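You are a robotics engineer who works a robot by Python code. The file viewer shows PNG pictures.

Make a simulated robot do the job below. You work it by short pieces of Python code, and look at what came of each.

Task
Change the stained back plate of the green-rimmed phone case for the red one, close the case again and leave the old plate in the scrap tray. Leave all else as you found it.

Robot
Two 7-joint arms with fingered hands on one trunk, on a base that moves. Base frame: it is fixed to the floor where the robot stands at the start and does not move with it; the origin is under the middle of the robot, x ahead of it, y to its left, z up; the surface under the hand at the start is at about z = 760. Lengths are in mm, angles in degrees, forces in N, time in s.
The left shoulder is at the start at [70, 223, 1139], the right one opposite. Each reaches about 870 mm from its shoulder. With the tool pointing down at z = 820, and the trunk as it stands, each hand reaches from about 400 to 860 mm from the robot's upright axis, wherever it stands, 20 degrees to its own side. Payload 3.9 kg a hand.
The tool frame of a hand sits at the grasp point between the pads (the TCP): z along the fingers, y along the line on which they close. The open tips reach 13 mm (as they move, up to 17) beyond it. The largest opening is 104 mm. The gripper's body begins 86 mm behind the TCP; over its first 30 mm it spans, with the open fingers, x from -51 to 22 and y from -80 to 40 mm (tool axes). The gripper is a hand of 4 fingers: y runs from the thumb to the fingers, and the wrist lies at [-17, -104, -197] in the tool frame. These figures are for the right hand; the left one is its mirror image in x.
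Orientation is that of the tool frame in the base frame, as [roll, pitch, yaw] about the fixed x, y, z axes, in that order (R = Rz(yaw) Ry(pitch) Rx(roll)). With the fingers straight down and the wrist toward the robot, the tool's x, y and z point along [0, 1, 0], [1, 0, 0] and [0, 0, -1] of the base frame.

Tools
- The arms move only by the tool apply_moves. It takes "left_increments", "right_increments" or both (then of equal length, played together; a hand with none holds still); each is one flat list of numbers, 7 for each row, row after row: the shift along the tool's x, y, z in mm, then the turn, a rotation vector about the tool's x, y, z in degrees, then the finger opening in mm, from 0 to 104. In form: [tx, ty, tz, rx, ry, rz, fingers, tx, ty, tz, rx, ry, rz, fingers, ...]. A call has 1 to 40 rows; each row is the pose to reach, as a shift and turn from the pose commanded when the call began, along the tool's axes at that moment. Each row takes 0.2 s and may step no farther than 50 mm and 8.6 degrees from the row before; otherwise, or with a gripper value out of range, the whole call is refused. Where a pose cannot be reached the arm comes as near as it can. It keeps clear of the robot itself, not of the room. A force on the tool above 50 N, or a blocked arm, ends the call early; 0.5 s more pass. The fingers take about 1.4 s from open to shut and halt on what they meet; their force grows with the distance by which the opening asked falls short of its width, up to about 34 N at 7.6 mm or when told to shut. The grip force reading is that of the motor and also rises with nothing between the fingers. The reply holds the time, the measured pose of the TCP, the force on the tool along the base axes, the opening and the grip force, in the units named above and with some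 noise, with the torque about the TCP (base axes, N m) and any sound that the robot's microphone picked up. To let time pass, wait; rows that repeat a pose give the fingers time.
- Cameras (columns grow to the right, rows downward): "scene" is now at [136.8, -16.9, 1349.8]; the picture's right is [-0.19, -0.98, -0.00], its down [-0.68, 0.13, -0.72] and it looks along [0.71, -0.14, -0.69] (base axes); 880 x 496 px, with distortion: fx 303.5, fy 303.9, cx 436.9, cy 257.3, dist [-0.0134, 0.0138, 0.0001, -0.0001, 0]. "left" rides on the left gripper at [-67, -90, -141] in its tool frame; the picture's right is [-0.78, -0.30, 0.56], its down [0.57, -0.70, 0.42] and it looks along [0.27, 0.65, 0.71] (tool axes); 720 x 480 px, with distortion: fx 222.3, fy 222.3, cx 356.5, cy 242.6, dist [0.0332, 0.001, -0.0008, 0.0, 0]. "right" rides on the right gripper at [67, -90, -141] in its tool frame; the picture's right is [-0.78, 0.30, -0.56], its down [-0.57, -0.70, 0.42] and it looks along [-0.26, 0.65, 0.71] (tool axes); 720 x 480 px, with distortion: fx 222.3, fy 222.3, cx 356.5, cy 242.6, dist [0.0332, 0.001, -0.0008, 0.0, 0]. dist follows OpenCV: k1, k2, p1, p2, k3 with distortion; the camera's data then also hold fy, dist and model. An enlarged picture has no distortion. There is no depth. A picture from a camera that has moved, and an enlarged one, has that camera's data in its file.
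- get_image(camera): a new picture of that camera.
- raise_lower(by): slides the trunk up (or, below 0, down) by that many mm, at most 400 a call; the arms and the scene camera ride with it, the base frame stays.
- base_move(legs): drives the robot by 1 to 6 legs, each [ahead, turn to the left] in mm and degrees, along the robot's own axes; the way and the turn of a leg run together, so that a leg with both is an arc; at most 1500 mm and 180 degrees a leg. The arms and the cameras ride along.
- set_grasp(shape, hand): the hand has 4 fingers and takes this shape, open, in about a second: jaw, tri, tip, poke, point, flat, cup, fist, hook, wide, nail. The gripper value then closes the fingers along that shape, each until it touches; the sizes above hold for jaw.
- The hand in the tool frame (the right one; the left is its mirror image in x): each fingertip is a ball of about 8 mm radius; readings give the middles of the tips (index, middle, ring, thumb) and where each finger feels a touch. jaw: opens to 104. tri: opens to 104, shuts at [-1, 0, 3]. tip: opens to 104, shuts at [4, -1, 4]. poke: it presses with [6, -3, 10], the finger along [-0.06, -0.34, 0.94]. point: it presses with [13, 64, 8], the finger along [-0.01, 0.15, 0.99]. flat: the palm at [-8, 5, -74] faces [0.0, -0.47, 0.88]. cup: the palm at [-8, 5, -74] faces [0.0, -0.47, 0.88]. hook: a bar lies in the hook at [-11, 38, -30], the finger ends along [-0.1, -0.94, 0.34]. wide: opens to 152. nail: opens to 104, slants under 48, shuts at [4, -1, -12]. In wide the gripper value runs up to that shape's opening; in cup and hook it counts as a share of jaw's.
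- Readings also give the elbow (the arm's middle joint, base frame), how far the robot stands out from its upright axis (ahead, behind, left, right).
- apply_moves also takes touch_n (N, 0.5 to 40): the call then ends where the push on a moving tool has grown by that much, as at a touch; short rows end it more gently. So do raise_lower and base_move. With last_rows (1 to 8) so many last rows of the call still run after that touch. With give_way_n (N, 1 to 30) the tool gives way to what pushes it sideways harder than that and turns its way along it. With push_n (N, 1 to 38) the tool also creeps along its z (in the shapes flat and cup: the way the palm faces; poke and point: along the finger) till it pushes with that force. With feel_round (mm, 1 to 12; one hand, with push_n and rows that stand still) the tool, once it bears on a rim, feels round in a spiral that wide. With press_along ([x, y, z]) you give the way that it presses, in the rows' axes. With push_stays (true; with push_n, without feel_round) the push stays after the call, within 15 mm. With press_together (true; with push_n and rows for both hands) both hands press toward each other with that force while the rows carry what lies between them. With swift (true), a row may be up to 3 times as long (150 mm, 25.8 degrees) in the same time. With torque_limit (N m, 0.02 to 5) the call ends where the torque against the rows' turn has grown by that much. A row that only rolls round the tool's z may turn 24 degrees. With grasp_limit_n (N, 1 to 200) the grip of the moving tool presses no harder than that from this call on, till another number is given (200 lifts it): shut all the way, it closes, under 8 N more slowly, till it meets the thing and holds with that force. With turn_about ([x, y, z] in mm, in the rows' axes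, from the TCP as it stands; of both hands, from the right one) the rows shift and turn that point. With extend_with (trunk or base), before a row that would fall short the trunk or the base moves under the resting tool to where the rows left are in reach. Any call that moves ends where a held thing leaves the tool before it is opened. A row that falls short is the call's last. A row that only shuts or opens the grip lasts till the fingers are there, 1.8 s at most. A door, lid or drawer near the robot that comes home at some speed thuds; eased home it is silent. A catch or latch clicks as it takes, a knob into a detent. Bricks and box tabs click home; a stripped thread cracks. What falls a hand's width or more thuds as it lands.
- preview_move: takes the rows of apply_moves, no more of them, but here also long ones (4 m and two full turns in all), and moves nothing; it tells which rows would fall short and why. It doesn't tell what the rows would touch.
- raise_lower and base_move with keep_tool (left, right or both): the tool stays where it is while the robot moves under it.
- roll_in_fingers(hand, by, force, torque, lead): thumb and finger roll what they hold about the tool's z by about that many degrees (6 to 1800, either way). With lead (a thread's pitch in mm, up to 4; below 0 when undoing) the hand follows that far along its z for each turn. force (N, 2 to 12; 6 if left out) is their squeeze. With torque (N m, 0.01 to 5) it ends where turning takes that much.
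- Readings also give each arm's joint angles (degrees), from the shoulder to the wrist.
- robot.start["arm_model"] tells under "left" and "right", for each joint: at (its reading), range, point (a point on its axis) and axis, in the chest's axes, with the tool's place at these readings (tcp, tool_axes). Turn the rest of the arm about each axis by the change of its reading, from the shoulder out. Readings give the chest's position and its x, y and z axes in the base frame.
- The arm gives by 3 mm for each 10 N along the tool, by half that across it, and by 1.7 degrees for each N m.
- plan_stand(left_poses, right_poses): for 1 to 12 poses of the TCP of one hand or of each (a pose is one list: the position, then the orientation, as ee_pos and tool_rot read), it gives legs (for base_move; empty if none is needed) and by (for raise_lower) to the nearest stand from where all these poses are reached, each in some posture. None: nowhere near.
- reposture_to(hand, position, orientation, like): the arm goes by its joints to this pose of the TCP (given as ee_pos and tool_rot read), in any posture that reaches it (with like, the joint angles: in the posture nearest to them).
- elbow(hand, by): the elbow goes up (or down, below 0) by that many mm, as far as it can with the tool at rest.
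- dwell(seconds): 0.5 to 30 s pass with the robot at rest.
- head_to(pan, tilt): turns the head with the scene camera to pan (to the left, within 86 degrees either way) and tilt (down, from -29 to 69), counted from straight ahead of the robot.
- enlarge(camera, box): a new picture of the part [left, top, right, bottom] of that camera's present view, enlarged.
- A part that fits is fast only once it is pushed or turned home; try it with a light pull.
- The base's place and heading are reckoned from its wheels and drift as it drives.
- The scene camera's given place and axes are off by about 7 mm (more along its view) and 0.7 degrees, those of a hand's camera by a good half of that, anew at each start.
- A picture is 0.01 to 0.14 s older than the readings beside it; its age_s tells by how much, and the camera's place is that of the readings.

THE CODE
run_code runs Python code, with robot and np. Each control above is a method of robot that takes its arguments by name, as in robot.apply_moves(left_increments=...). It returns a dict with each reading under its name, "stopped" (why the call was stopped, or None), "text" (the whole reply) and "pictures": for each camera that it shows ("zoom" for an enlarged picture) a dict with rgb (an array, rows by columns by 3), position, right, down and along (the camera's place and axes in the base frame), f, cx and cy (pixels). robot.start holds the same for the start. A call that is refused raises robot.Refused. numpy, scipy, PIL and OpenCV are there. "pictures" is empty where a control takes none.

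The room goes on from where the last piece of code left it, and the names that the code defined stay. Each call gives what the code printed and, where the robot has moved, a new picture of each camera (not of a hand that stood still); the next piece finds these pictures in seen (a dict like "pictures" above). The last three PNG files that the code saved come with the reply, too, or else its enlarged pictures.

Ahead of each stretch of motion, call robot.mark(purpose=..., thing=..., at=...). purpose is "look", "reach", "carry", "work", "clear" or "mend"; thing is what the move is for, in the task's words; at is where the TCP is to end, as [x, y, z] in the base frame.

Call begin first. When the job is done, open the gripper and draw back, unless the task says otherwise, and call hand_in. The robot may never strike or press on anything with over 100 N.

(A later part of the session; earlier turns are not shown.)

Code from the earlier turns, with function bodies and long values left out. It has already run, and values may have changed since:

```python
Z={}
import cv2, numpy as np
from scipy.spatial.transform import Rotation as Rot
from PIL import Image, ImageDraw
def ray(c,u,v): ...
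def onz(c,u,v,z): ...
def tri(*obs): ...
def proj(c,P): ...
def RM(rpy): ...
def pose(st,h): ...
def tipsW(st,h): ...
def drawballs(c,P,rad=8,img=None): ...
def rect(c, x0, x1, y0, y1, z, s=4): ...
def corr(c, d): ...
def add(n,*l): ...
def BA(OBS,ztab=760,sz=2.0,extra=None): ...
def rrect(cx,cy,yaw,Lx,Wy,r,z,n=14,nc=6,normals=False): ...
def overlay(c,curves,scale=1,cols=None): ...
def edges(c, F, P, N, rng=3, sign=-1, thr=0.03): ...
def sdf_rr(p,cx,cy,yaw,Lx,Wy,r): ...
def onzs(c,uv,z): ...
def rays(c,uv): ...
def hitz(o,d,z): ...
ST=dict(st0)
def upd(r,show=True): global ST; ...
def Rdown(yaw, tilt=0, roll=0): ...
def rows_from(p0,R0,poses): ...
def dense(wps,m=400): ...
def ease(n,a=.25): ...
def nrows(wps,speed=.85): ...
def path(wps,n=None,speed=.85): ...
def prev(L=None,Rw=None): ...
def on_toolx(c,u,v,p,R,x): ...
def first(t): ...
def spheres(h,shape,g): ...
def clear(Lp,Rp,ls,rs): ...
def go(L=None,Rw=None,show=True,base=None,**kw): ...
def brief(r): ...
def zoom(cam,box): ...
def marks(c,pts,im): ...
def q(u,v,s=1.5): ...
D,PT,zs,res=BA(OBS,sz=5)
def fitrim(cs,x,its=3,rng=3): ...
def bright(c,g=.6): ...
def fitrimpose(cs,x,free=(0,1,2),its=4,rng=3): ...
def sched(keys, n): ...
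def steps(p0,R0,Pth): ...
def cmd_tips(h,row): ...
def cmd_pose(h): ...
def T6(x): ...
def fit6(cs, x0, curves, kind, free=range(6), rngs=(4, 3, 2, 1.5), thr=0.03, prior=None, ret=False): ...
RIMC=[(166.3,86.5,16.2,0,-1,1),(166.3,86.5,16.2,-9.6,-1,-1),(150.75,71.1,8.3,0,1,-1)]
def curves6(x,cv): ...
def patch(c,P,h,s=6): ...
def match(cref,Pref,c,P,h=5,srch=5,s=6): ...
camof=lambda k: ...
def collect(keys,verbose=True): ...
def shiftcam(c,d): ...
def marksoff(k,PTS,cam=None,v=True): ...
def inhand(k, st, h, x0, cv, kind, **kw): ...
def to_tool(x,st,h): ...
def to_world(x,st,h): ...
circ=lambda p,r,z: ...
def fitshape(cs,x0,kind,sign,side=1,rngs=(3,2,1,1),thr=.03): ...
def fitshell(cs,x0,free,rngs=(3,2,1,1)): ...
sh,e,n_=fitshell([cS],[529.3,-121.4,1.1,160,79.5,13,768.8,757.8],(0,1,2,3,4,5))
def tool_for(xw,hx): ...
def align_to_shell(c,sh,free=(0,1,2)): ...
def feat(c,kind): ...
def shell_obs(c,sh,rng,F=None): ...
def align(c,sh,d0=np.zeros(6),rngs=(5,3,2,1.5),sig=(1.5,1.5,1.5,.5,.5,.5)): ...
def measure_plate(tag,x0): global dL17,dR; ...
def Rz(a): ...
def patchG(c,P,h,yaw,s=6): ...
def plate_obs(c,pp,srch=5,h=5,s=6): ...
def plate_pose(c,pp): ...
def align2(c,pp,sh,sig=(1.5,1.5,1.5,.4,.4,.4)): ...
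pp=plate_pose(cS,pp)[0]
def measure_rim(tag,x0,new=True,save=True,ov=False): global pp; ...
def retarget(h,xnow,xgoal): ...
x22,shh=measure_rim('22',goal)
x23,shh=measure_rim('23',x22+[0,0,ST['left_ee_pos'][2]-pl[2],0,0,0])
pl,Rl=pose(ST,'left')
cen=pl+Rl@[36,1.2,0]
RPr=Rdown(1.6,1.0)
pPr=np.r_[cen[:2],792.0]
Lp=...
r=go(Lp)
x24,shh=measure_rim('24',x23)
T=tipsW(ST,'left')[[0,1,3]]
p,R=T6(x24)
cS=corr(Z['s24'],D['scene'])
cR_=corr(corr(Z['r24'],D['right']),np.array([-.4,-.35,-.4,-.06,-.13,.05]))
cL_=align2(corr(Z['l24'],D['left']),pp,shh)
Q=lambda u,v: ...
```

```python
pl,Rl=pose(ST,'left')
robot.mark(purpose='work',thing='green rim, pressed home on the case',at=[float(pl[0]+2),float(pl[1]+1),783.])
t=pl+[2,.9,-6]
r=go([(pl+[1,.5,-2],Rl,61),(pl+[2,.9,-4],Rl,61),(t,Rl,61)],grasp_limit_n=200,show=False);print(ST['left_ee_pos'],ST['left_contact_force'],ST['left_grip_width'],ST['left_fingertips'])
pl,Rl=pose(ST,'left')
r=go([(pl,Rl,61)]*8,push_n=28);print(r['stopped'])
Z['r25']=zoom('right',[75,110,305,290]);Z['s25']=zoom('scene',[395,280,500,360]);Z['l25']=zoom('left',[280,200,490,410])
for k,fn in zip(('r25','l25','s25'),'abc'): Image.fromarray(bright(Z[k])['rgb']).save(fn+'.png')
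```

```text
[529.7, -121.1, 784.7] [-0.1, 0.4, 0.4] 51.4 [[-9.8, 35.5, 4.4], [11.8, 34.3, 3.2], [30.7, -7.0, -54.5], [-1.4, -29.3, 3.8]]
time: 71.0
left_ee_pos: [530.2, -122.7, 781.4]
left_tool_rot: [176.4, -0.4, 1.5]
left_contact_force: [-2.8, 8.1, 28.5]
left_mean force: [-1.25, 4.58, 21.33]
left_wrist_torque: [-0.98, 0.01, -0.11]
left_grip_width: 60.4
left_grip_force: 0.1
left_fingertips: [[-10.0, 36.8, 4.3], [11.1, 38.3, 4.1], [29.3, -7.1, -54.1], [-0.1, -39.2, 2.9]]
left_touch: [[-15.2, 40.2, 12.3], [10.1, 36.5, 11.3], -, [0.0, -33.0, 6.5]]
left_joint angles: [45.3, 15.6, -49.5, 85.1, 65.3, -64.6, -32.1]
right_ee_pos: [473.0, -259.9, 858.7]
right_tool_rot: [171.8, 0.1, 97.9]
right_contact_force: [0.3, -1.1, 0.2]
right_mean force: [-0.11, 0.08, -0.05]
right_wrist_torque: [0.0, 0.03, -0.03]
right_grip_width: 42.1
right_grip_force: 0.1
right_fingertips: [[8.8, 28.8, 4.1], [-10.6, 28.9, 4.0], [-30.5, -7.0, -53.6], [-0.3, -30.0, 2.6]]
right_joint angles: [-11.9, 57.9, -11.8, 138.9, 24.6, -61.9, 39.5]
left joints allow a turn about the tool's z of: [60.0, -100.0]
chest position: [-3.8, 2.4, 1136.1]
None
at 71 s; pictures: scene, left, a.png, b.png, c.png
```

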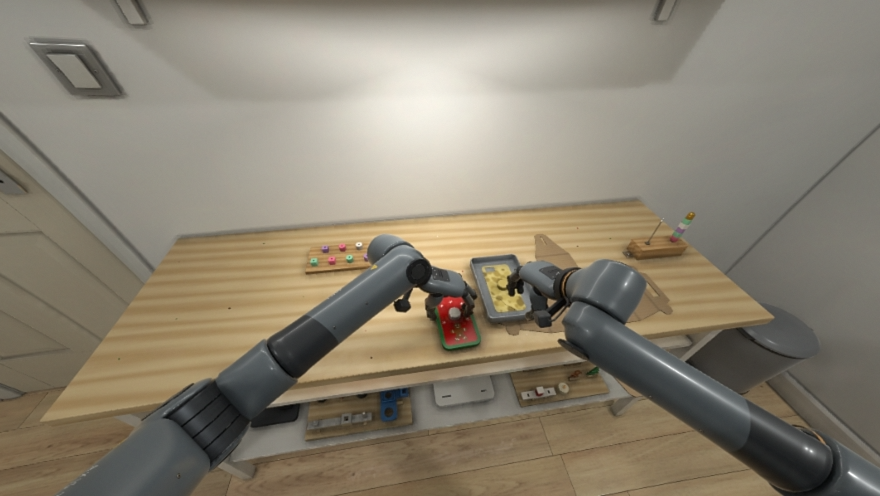

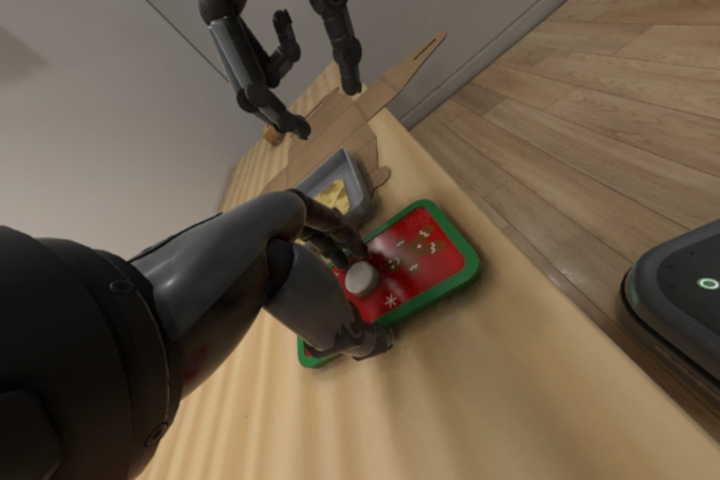

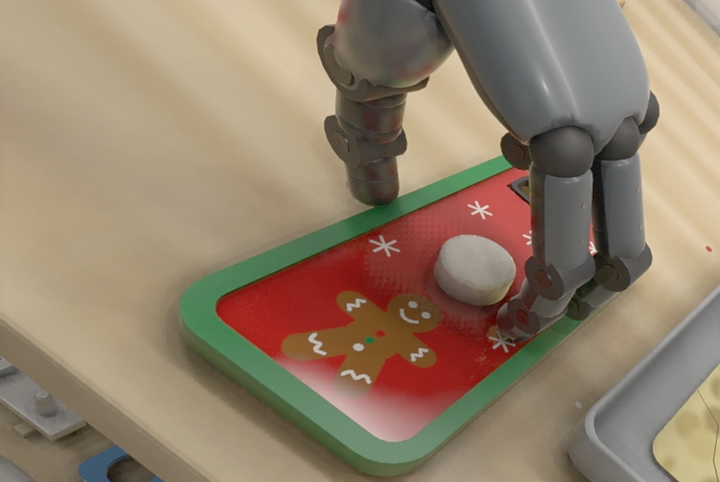

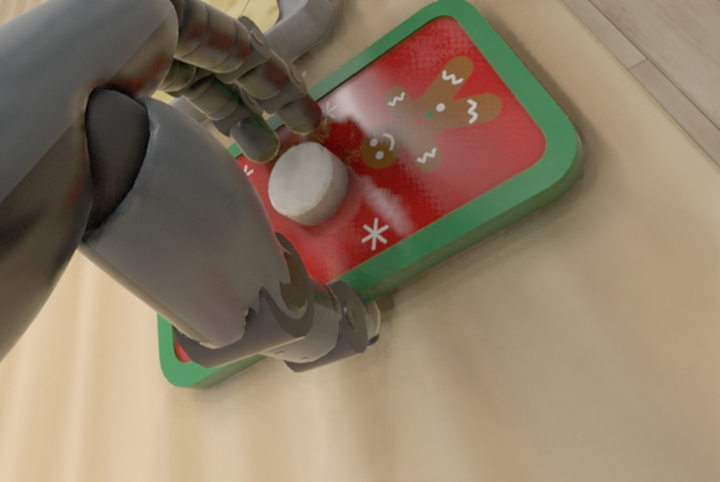

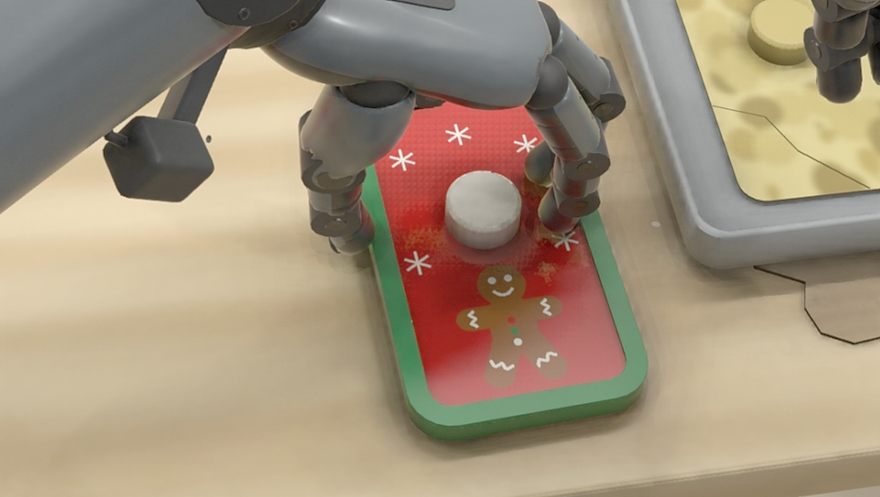

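```python
cS=corr(Z['s25'],D['scene']);pp,e,nn=plate_pose(cS,np.array([531,-131,3.,768.9]));pp,e,nn=plate_pose(cS,pp);print(pp,e,nn)
def cmd_pose(h,g):
    T=np.array(ST[h+'_fingertips']);A=[];B=[];rs=np.random.RandomState(0)
    for k in range(10):
        d=rs.uniform(-40,40,3)*[1,1,0]+[0,0,-rs.uniform(0,60)];A.append(T+d);B.append(cmd_tips(h,[*map(float,d),0,0,0,g]))
    A=np.vstack(A);B=np.vstack(B)
    R=Rot.align_vectors(B-B.mean(0),A-A.mean(0))[0].as_matrix();return B.mean(0)-R@A.mean(0),R
pc,Rc=cmd_pose('left',61);print(pc,Rot.from_matrix(Rc).as_euler('xyz',degrees=True))
```

```text
[ 528.58 -133.34    0.23  768.9 ] 0.06 ['f1', 'f3', 'f4', 'f5', 'face', 'btn', 'la', 'ra', 'll', 'rl']
[ 529.43 -120.92  764.41] [178.97   0.53   1.63]
at 71 s; pictures: scene
```

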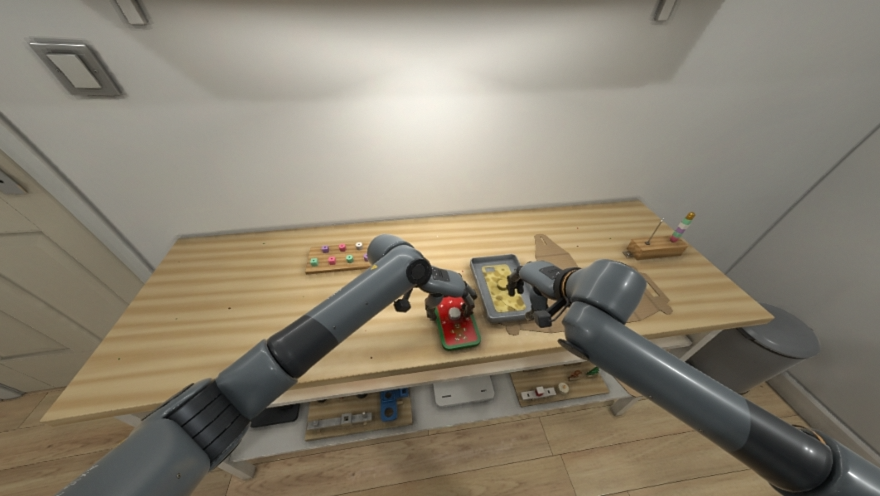

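```python
Rc=Rdown(1.5,1.2);RPr=Rdown(.3,1.0);tg=np.array([529.3,-132.8,787.5])
Lp=[(pc+[0,0,8],Rc,61),(pc+[0,-.3,17],Rc,61),(pc+[0,-1,24],Rc,61),(np.r_[529.3,-126,790.5],RPr,61),(np.r_[529.3,-131.5,789.5],RPr,61),(tg,RPr,61)]
robot.mark(purpose='mend',thing='green rim, fingertips set on it again to press it home',at=[529.3,-132.8,783.])
r=go(Lp,base={'left':(pc,Rc)});print(r['stopped'])
x26,shh=measure_rim('26',np.r_[pp[:2],770.5,0,0,pp[2]])
T=tipsW(ST,'left')[[0,1,3]];p,R=T6(x26);print((T-p)@R)
```

```text
time: 72.5
left_ee_pos: [529.6, -132.4, 788.6]
left_tool_rot: [179.0, 0.1, 0.6]
left_contact_force: [0.2, 0.7, -0.1]
left_wrist_torque: [-0.01, 0.01, -0.01]
left_grip_width: 60.5
left_grip_force: 0.1
left_fingertips: [[-10.0, 38.2, 4.3], [10.6, 38.7, 4.1], [29.3, -7.1, -54.1], [-0.1, -39.2, 2.9]]
left_joint angles: [47.8, 14.1, -50.4, 84.0, 64.7, -67.0, -30.2]
right_ee_pos: [475.3, -260.4, 858.9]
right_tool_rot: [171.9, -0.1, 97.9]
right_contact_force: [-0.3, 0.2, 0.0]
right_wrist_torque: [-0.01, 0.01, -0.02]
right_grip_width: 42.1
right_grip_force: 0.0
right_fingertips: [[8.8, 28.8, 4.1], [-10.6, 28.9, 4.0], [-30.5, -7.0, -53.6], [-0.3, -30.0, 2.6]]
right_joint angles: [-11.9, 57.9, -11.7, 139.0, 24.7, -62.0, 39.5]
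left joints allow a turn about the tool's z of: [60.0, -100.0]
chest position: [-0.4, -0.3, 1136.4]
None
plate [ 528.59 -133.56    0.35  768.9 ] 0.04 10
align2 [-2.19  0.55  0.65  0.12  0.06  0.13] 0.1 10 12
align2 [-0.25  1.25 -0.95 -0.21  0.06 -0.1 ] 0.05 8 10
rim [ 528.96 -133.73  770.25    0.16    0.01    0.2 ] 0.1 262 off [ 0.12 -0.47] -0.08
[0, 1] [ 528.95 -133.74  770.29    0.15    0.02    0.18]
[1, 2] [ 528.82 -133.62  770.46    0.42    0.02    0.29]
[0, 2] [ 529.15 -133.66  769.99    0.12   -0.06    0.19]
[[ -9.1  -36.97  14.83]
 [ 11.5  -37.32  15.01]
 [  0.26  40.51  14.65]]
at 73 s; pictures: scene, left, a.png, b.png, c.png
```

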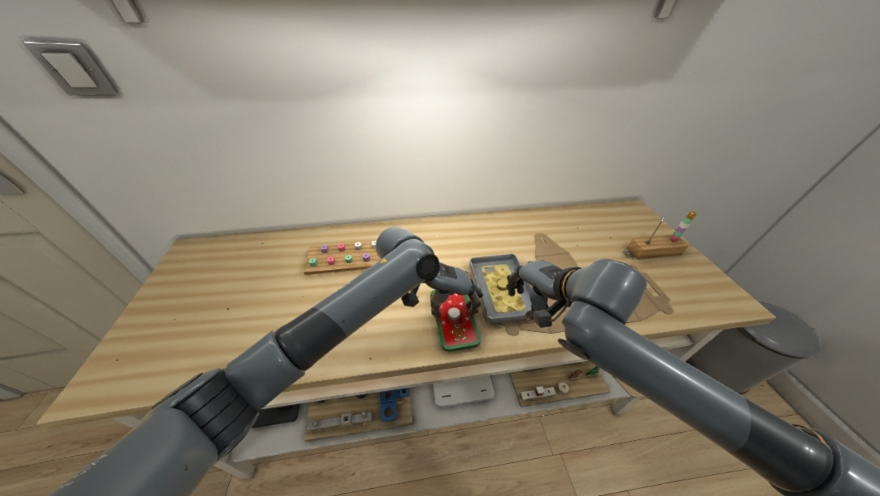

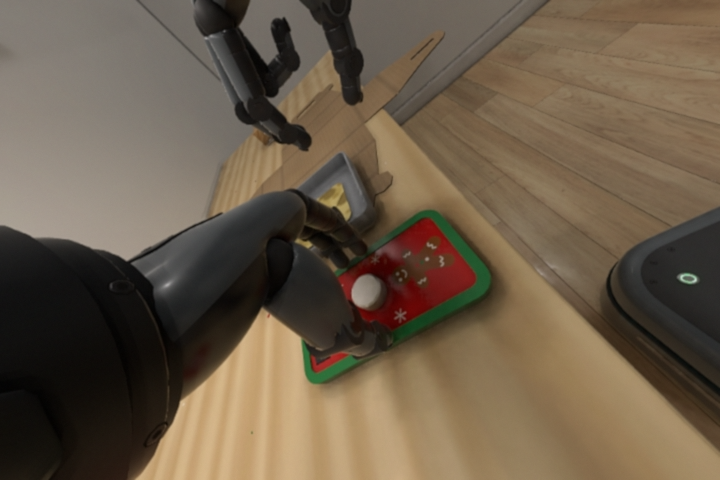

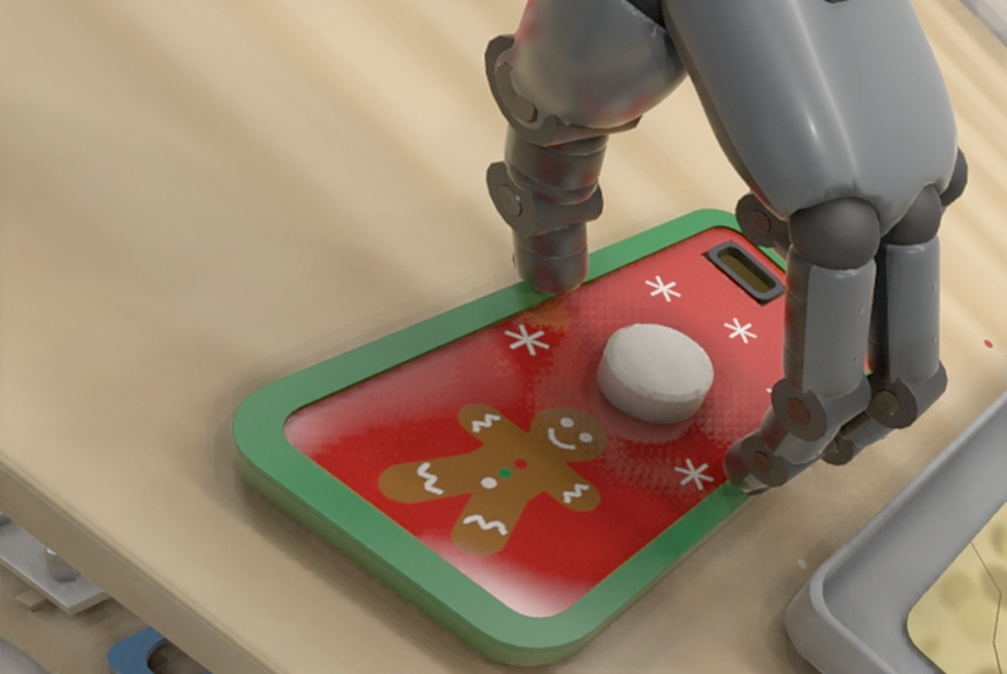

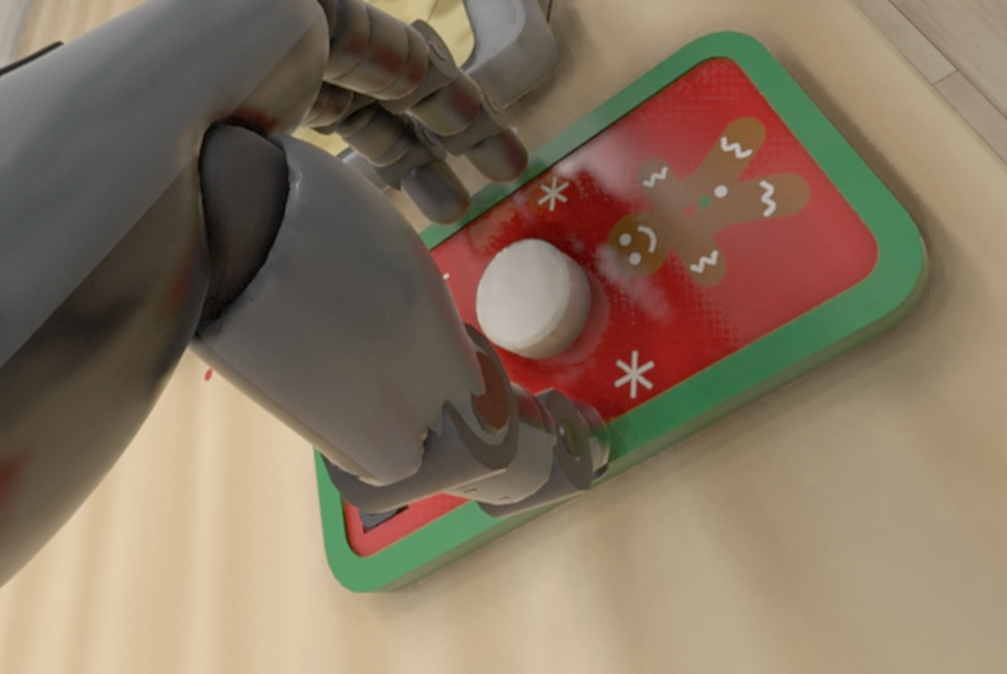

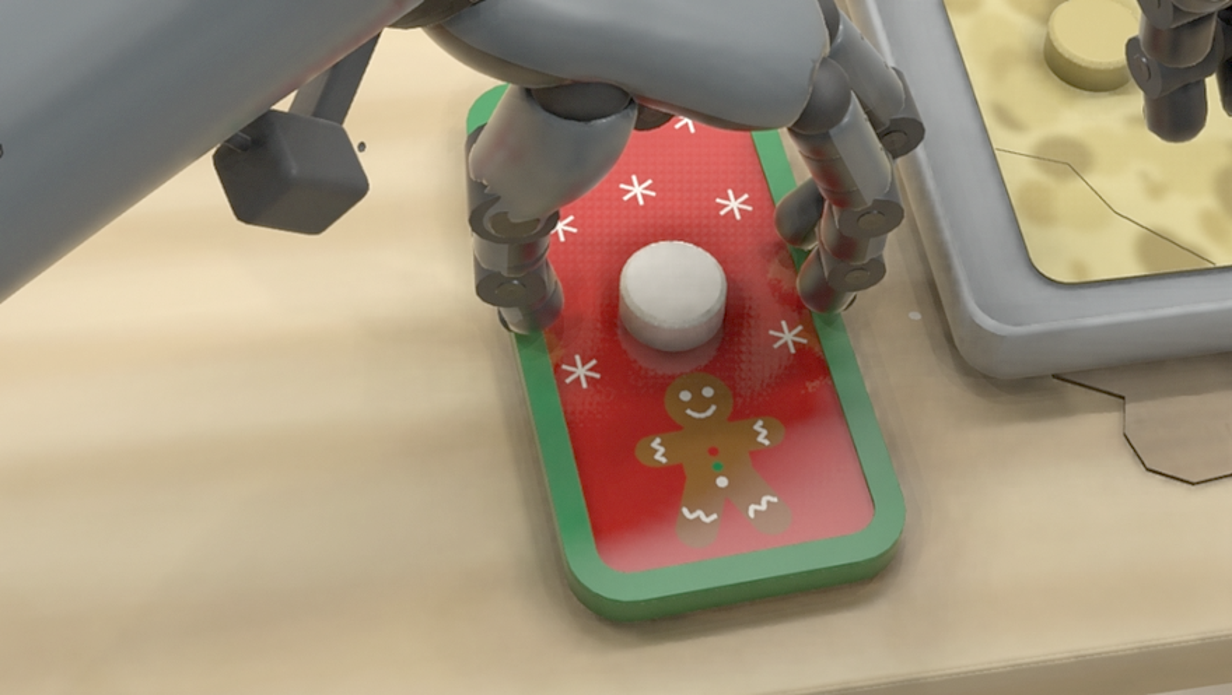

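```python
cS=corr(Z['s26'],D['scene']);cR_=corr(corr(Z['r26'],D['right']),np.array([-.4,-.35,-.4,-.06,-.13,.05]));cL_=align2(corr(Z['l26'],D['left']),pp,shh)
B=[]
for n,ob in [('thumb',[(cR_,*Q(550,257)),(cS,*Q(533,302))]),('index',[(cR_,*Q(753,463)),(cL_,*Q(500,154)),(cS,*Q(825,286))]),('middle',[(cL_,*Q(441,196)),(cS,*Q(800,218))])]:
    P,e=tri(*ob);B.append((P-p)@R);print(n,B[-1],e)
dy=-(B[0][1]+(B[1][1]+B[2][1])/2)/2;dy=float(np.clip(dy,-2,2));print(dy)
pl,Rl=pose(ST,'left');t=pl+[0,dy,-4]
robot.mark(purpose='work',thing='green rim, pressed home on the case',at=[float(t[0]),float(t[1]),782.5])
r=go([(pl+[0,dy,-2],Rl,61)]+[(t,Rl,61)]*9,push_n=30);print(r['stopped'])
Z['r27']=zoom('right',[75,110,305,290]);Z['s27']=zoom('scene',[395,280,500,360]);Z['l27']=zoom('left',[280,200,490,410])
for k,fn in zip(('r27','l27','s27'),'abc'): Image.fromarray(bright(Z[k])['rgb']).save(fn+'.png')
```

```text
align2 [-0.25  1.25 -0.95 -0.21  0.06 -0.1 ] 0.05 8 10
thumb [-1.94 38.22 14.65] [0.6, 0.6]
index [-10.24 -38.47  12.87] [0.3, 0.4, 0.7]
middle [ 10.55 -37.04  14.82] [0.3, 0.3]
-0.23225152118623882
time: 74.9
left_ee_pos: [528.6, -134.9, 785.6]
left_tool_rot: [179.2, -0.7, 0.7]
left_contact_force: [-1.4, 5.1, 30.2]
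left_mean force: [-0.75, 1.63, 29.5]
left_wrist_torque: [0.5, 0.0, 0.0]
left_grip_width: 60.8
left_grip_force: 0.1
left_fingertips: [[-10.3, 39.0, 4.5], [10.6, 38.7, 4.1], [29.3, -7.1, -54.1], [0.1, -40.5, 3.5]]
left_touch: [[-15.8, 40.7, 12.1], [7.5, 37.2, 12.0], -, [-3.6, -44.9, 11.9]]
left_joint angles: [48.0, 13.5, -50.9, 82.9, 64.1, -66.3, -30.6]
right_ee_pos: [474.1, -259.9, 859.9]
right_tool_rot: [171.6, 0.1, 97.9]
right_contact_force: [-1.0, 0.6, 0.1]
right_mean force: [-0.17, 0.03, -0.01]
right_wrist_torque: [-0.02, -0.01, 0.0]
right_grip_width: 42.1
right_grip_force: 0.1
right_fingertips: [[8.8, 28.8, 4.1], [-10.6, 28.9, 4.0], [-30.5, -7.0, -53.6], [-0.3, -30.0, 2.6]]
right_joint angles: [-11.9, 57.9, -11.7, 138.9, 24.6, -61.9, 39.5]
left joints allow a turn about the tool's z of: [50.0, -100.0]
chest position: [-3.2, 1.4, 1137.5]
heard: snap
None
at 75 s; pictures: scene, a.png, b.png, c.png
```

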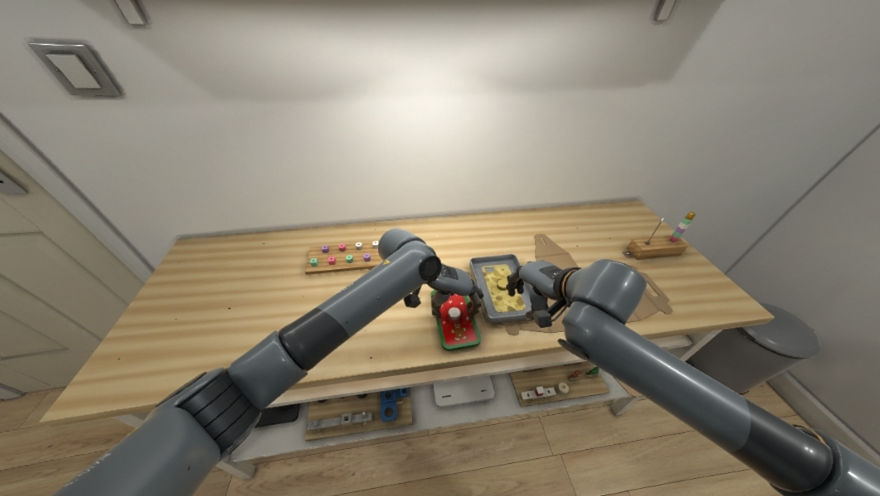

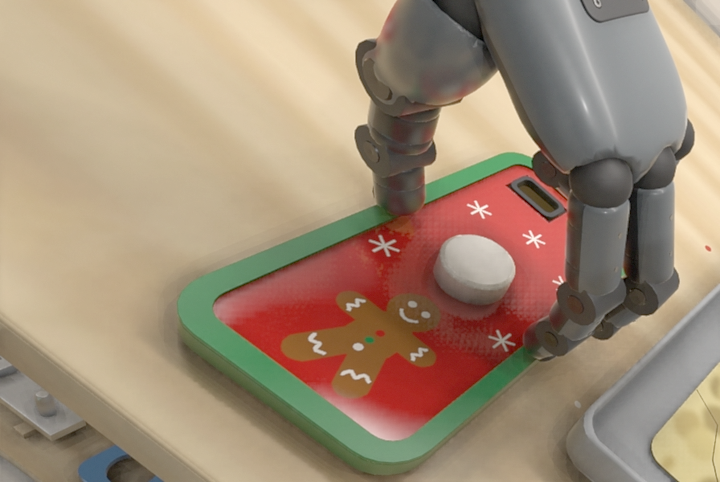

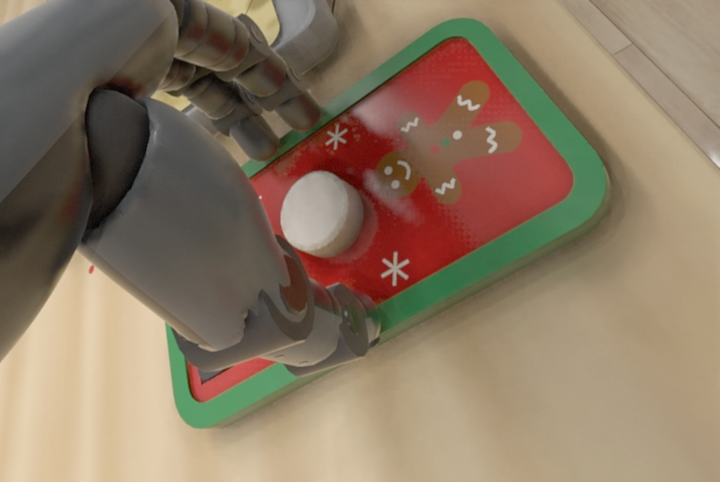

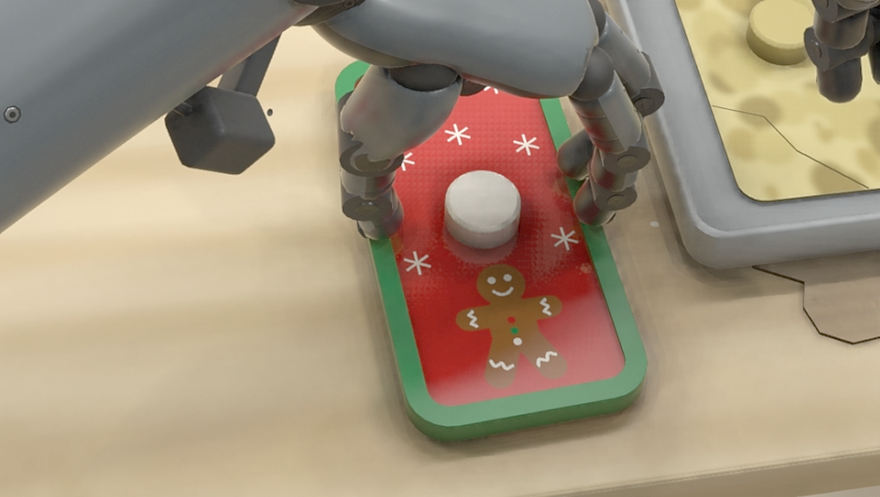

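```python
pc,Rc_=cmd_pose('left',61);print(pc);Rc=Rdown(.5,1.0)
pr,Rr=pose(ST,'right')
endL=np.array([470,90,915.]);endR=np.array([455,-335,925.]);n=14
Lp=sched([(0,pc,Rc,61),(2,pc+[0,-.5,18],Rc,61),(3,np.r_[pc[:2]+[0,-.5],797],Rc,61),(5,np.r_[pc[:2]+[-3,8],835],Rc,75),(14,endL,Rdown(35),104)],n)
Rp=sched([(0,pr,Rr,42),(3,pr,Rr,42),(12,endR,Rdown(95),104)],n)
print(steps(pc,Rc,Lp),clear(Lp,Rp,'tri','tri').min())
t=robot.preview_move(left_increments=rows_from(pc,Rc,Lp),right_increments=rows_from(pr,Rr,Rp))['text'];print(first(t))
if t.startswith('every'):
    robot.mark(purpose='clear',thing='closed phone case',at=[float(v) for v in endL])
    r=go(Lp,Rp,base={'left':(pc,Rc)});print(r['stopped'])
    Z['s28']=zoom('scene',[400,280,510,360]);Z['s28w']=zoom('scene',[290,225,560,365])
    for cam in('left','right'):
        u,v=proj(corr(r['pictures'][cam],D[cam]),[529,-133.5,770])[0];print(cam,u,v);Z[cam[0]+'28']=zoom(cam,[max(u-100,0),max(v-75,0),u+100,v+75])
    Image.fromarray(np.vstack([Z['s28']['rgb'],Z['s28w']['rgb']])).save('a.png');Image.fromarray(Z['l28']['rgb']).save('b.png');Image.fromarray(Z['r28']['rgb']).save('c.png')
```

```text
[ 529.69 -133.04  768.93]
(np.float64(36.7), np.float64(5.7)) 51.40744130341277
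every row is in reach
time: 78.2
left_ee_pos: [472.4, 89.0, 914.7]
left_tool_rot: [-179.8, 0.1, 34.8]
left_contact_force: [0.9, 0.7, 0.0]
left_wrist_torque: [0.02, 0.0, 0.0]
left_grip_width: 94.4
left_grip_force: 0.1
left_fingertips: [[-11.4, 58.2, 3.1], [11.3, 59.1, 2.8], [29.3, -7.1, -54.1], [-0.2, -60.8, 1.0]]
left_joint angles: [23.3, 46.2, -25.1, 134.3, 58.3, -81.6, 6.1]
right_ee_pos: [455.8, -335.7, 923.4]
right_tool_rot: [-179.8, -0.2, 95.2]
right_contact_force: [0.0, -0.8, 0.4]
right_wrist_torque: [-0.02, 0.03, 0.0]
right_grip_width: 101.4
right_grip_force: 0.0
right_fingertips: [[11.9, 59.8, 2.6], [-10.6, 58.7, 4.7], [-30.5, -7.0, -53.6], [0.1, -60.1, 1.3]]
right_joint angles: [-15.8, 65.1, 12.5, 139.7, 52.6, -73.4, 31.8]
left joints allow a turn about the tool's z of: [200.0, -70.0]
right joints allow a turn about the tool's z of: [120.0, -220.0]
chest position: [-0.0, 0.3, 1136.5]
None
Traceback (most recent call last):
  File "code67", line 14, in <module>
    u,v=proj(corr(r['pictures'][cam],D[cam]),[529,-133.5,770])[0];print(cam,u,v);Z[cam[0]+'28']=zoom(cam,[max(u-100,0),max(v-75,0),u+100,v+75])
                  ~~~~~~~~~~~~~^^^^^
KeyError: 'left'
at 78 s; pictures: scene, right, left, 256_zoom.png, 257_zoom.png
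```

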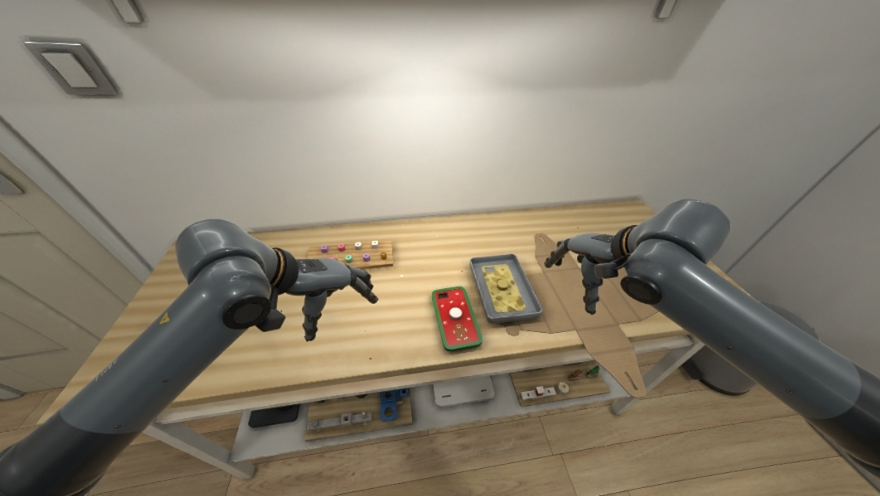

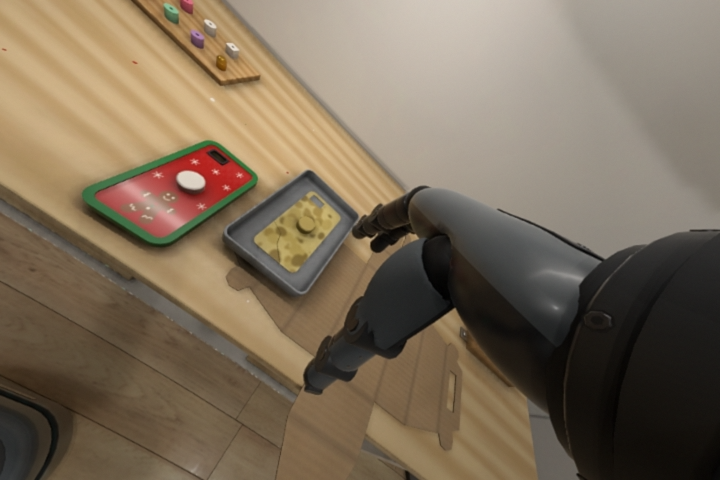

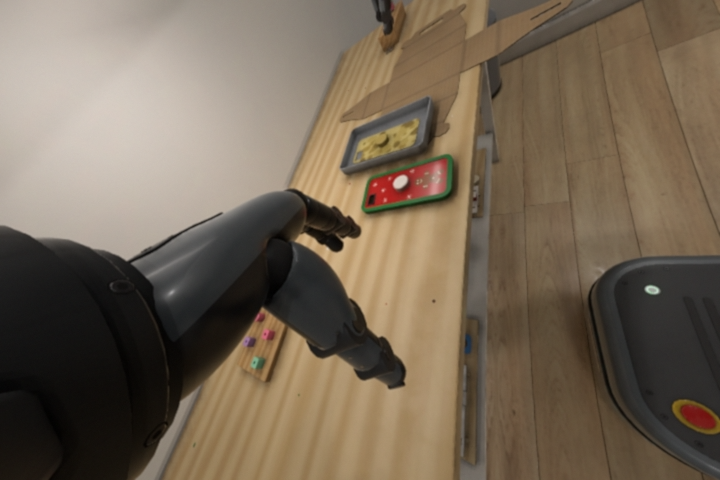

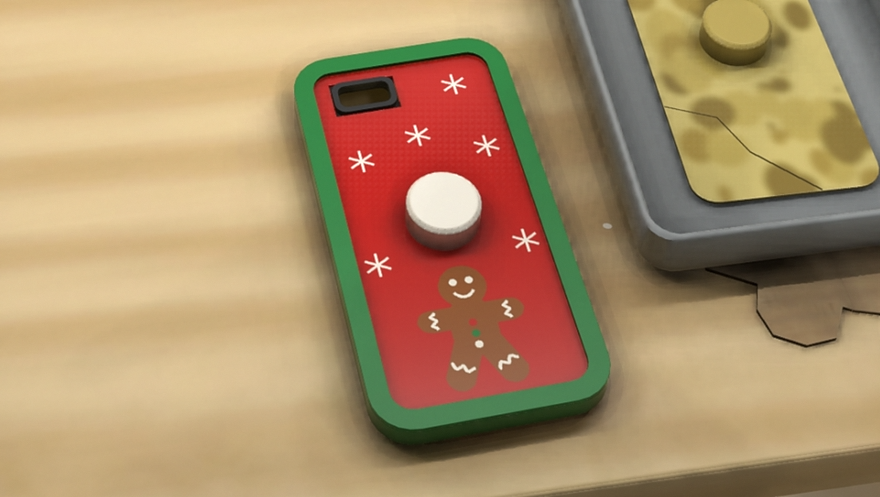

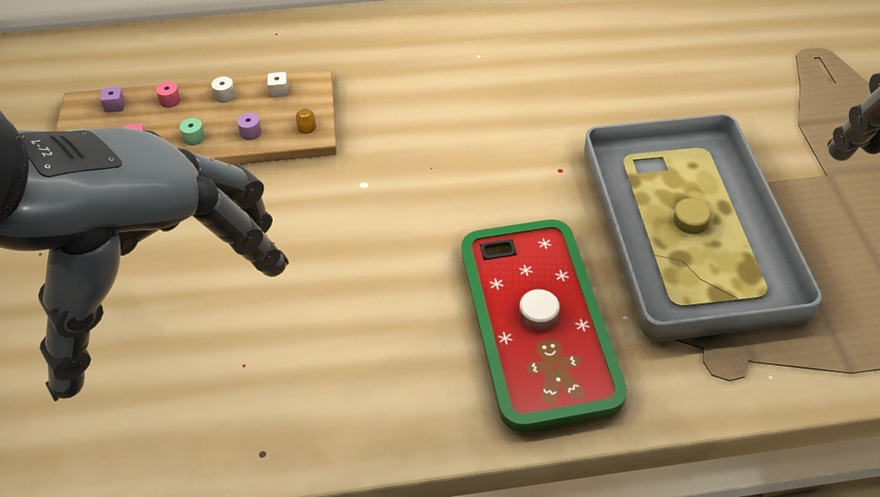

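```python
Z['l28']=zoom('left',[348,143,468,223]);Z['r28']=zoom('right',[75,130,265,255])
cS=corr(Z['s28'],D['scene']);pp,e,nn=plate_pose(cS,pp);shh=sh.copy();shh[:3]=pp[:3]+[.25,.3,-.07]
cs=[align2(corr(Z[k],D[camof(k)]),pp,shh) for k in('l28','r28')]+[cS]
print('plate',pp,e,'rim now',fit6(cs,np.r_[pp[:2],770.5,0,0,pp[2]],RIMC,'green',rngs=(3,2,1.5,1)))
print('rim at start',fit6([corr(Z[k],D[camof(k)]) for k in('s_case','l_case','r_case')],[537.4,-123.5,770.5,0,0,3.8],RIMC,'green',rngs=(3,2,1.5,1)))
```

```text
align2 [ 1.33 -0.5  -0.59 -0.19 -0.33  0.12] 0.13 12 30
align2 [-0.58  0.61  0.03  0.07 -0.04 -0.07] 0.03 12 0
plate [ 528.25 -136.91    0.49  768.9 ] 0.04 rim now (array([ 528.3 , -136.8 ,  770.77,    0.38,    0.01,    0.51]), 0.1, 409)
rim at start (array([ 537.33, -123.43,  770.87,    0.07,    0.04,    3.86]), 0.1, 408)
at 80 s; pictures: 259_zoom.png, 260_zoom.png
```

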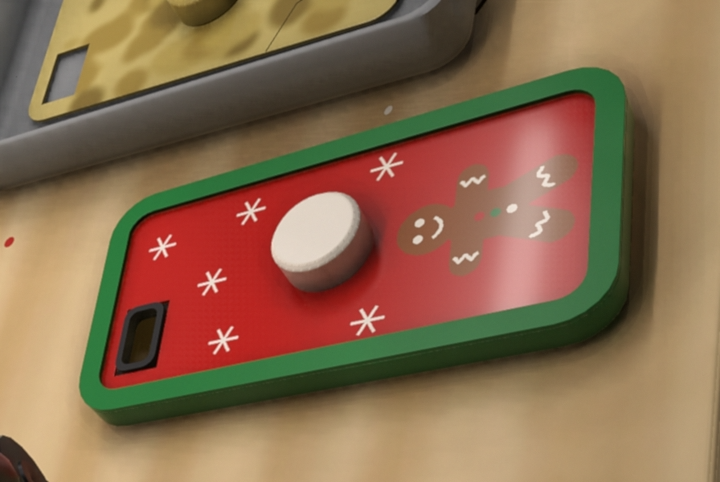

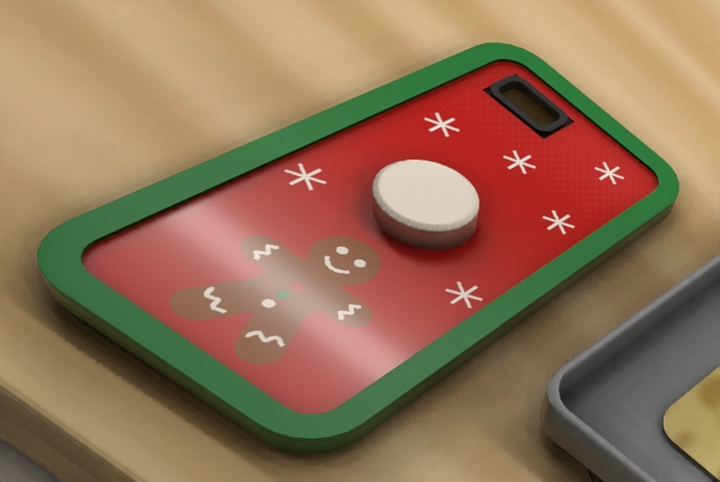

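Request:
hand_in()

```text
Handed in.
```

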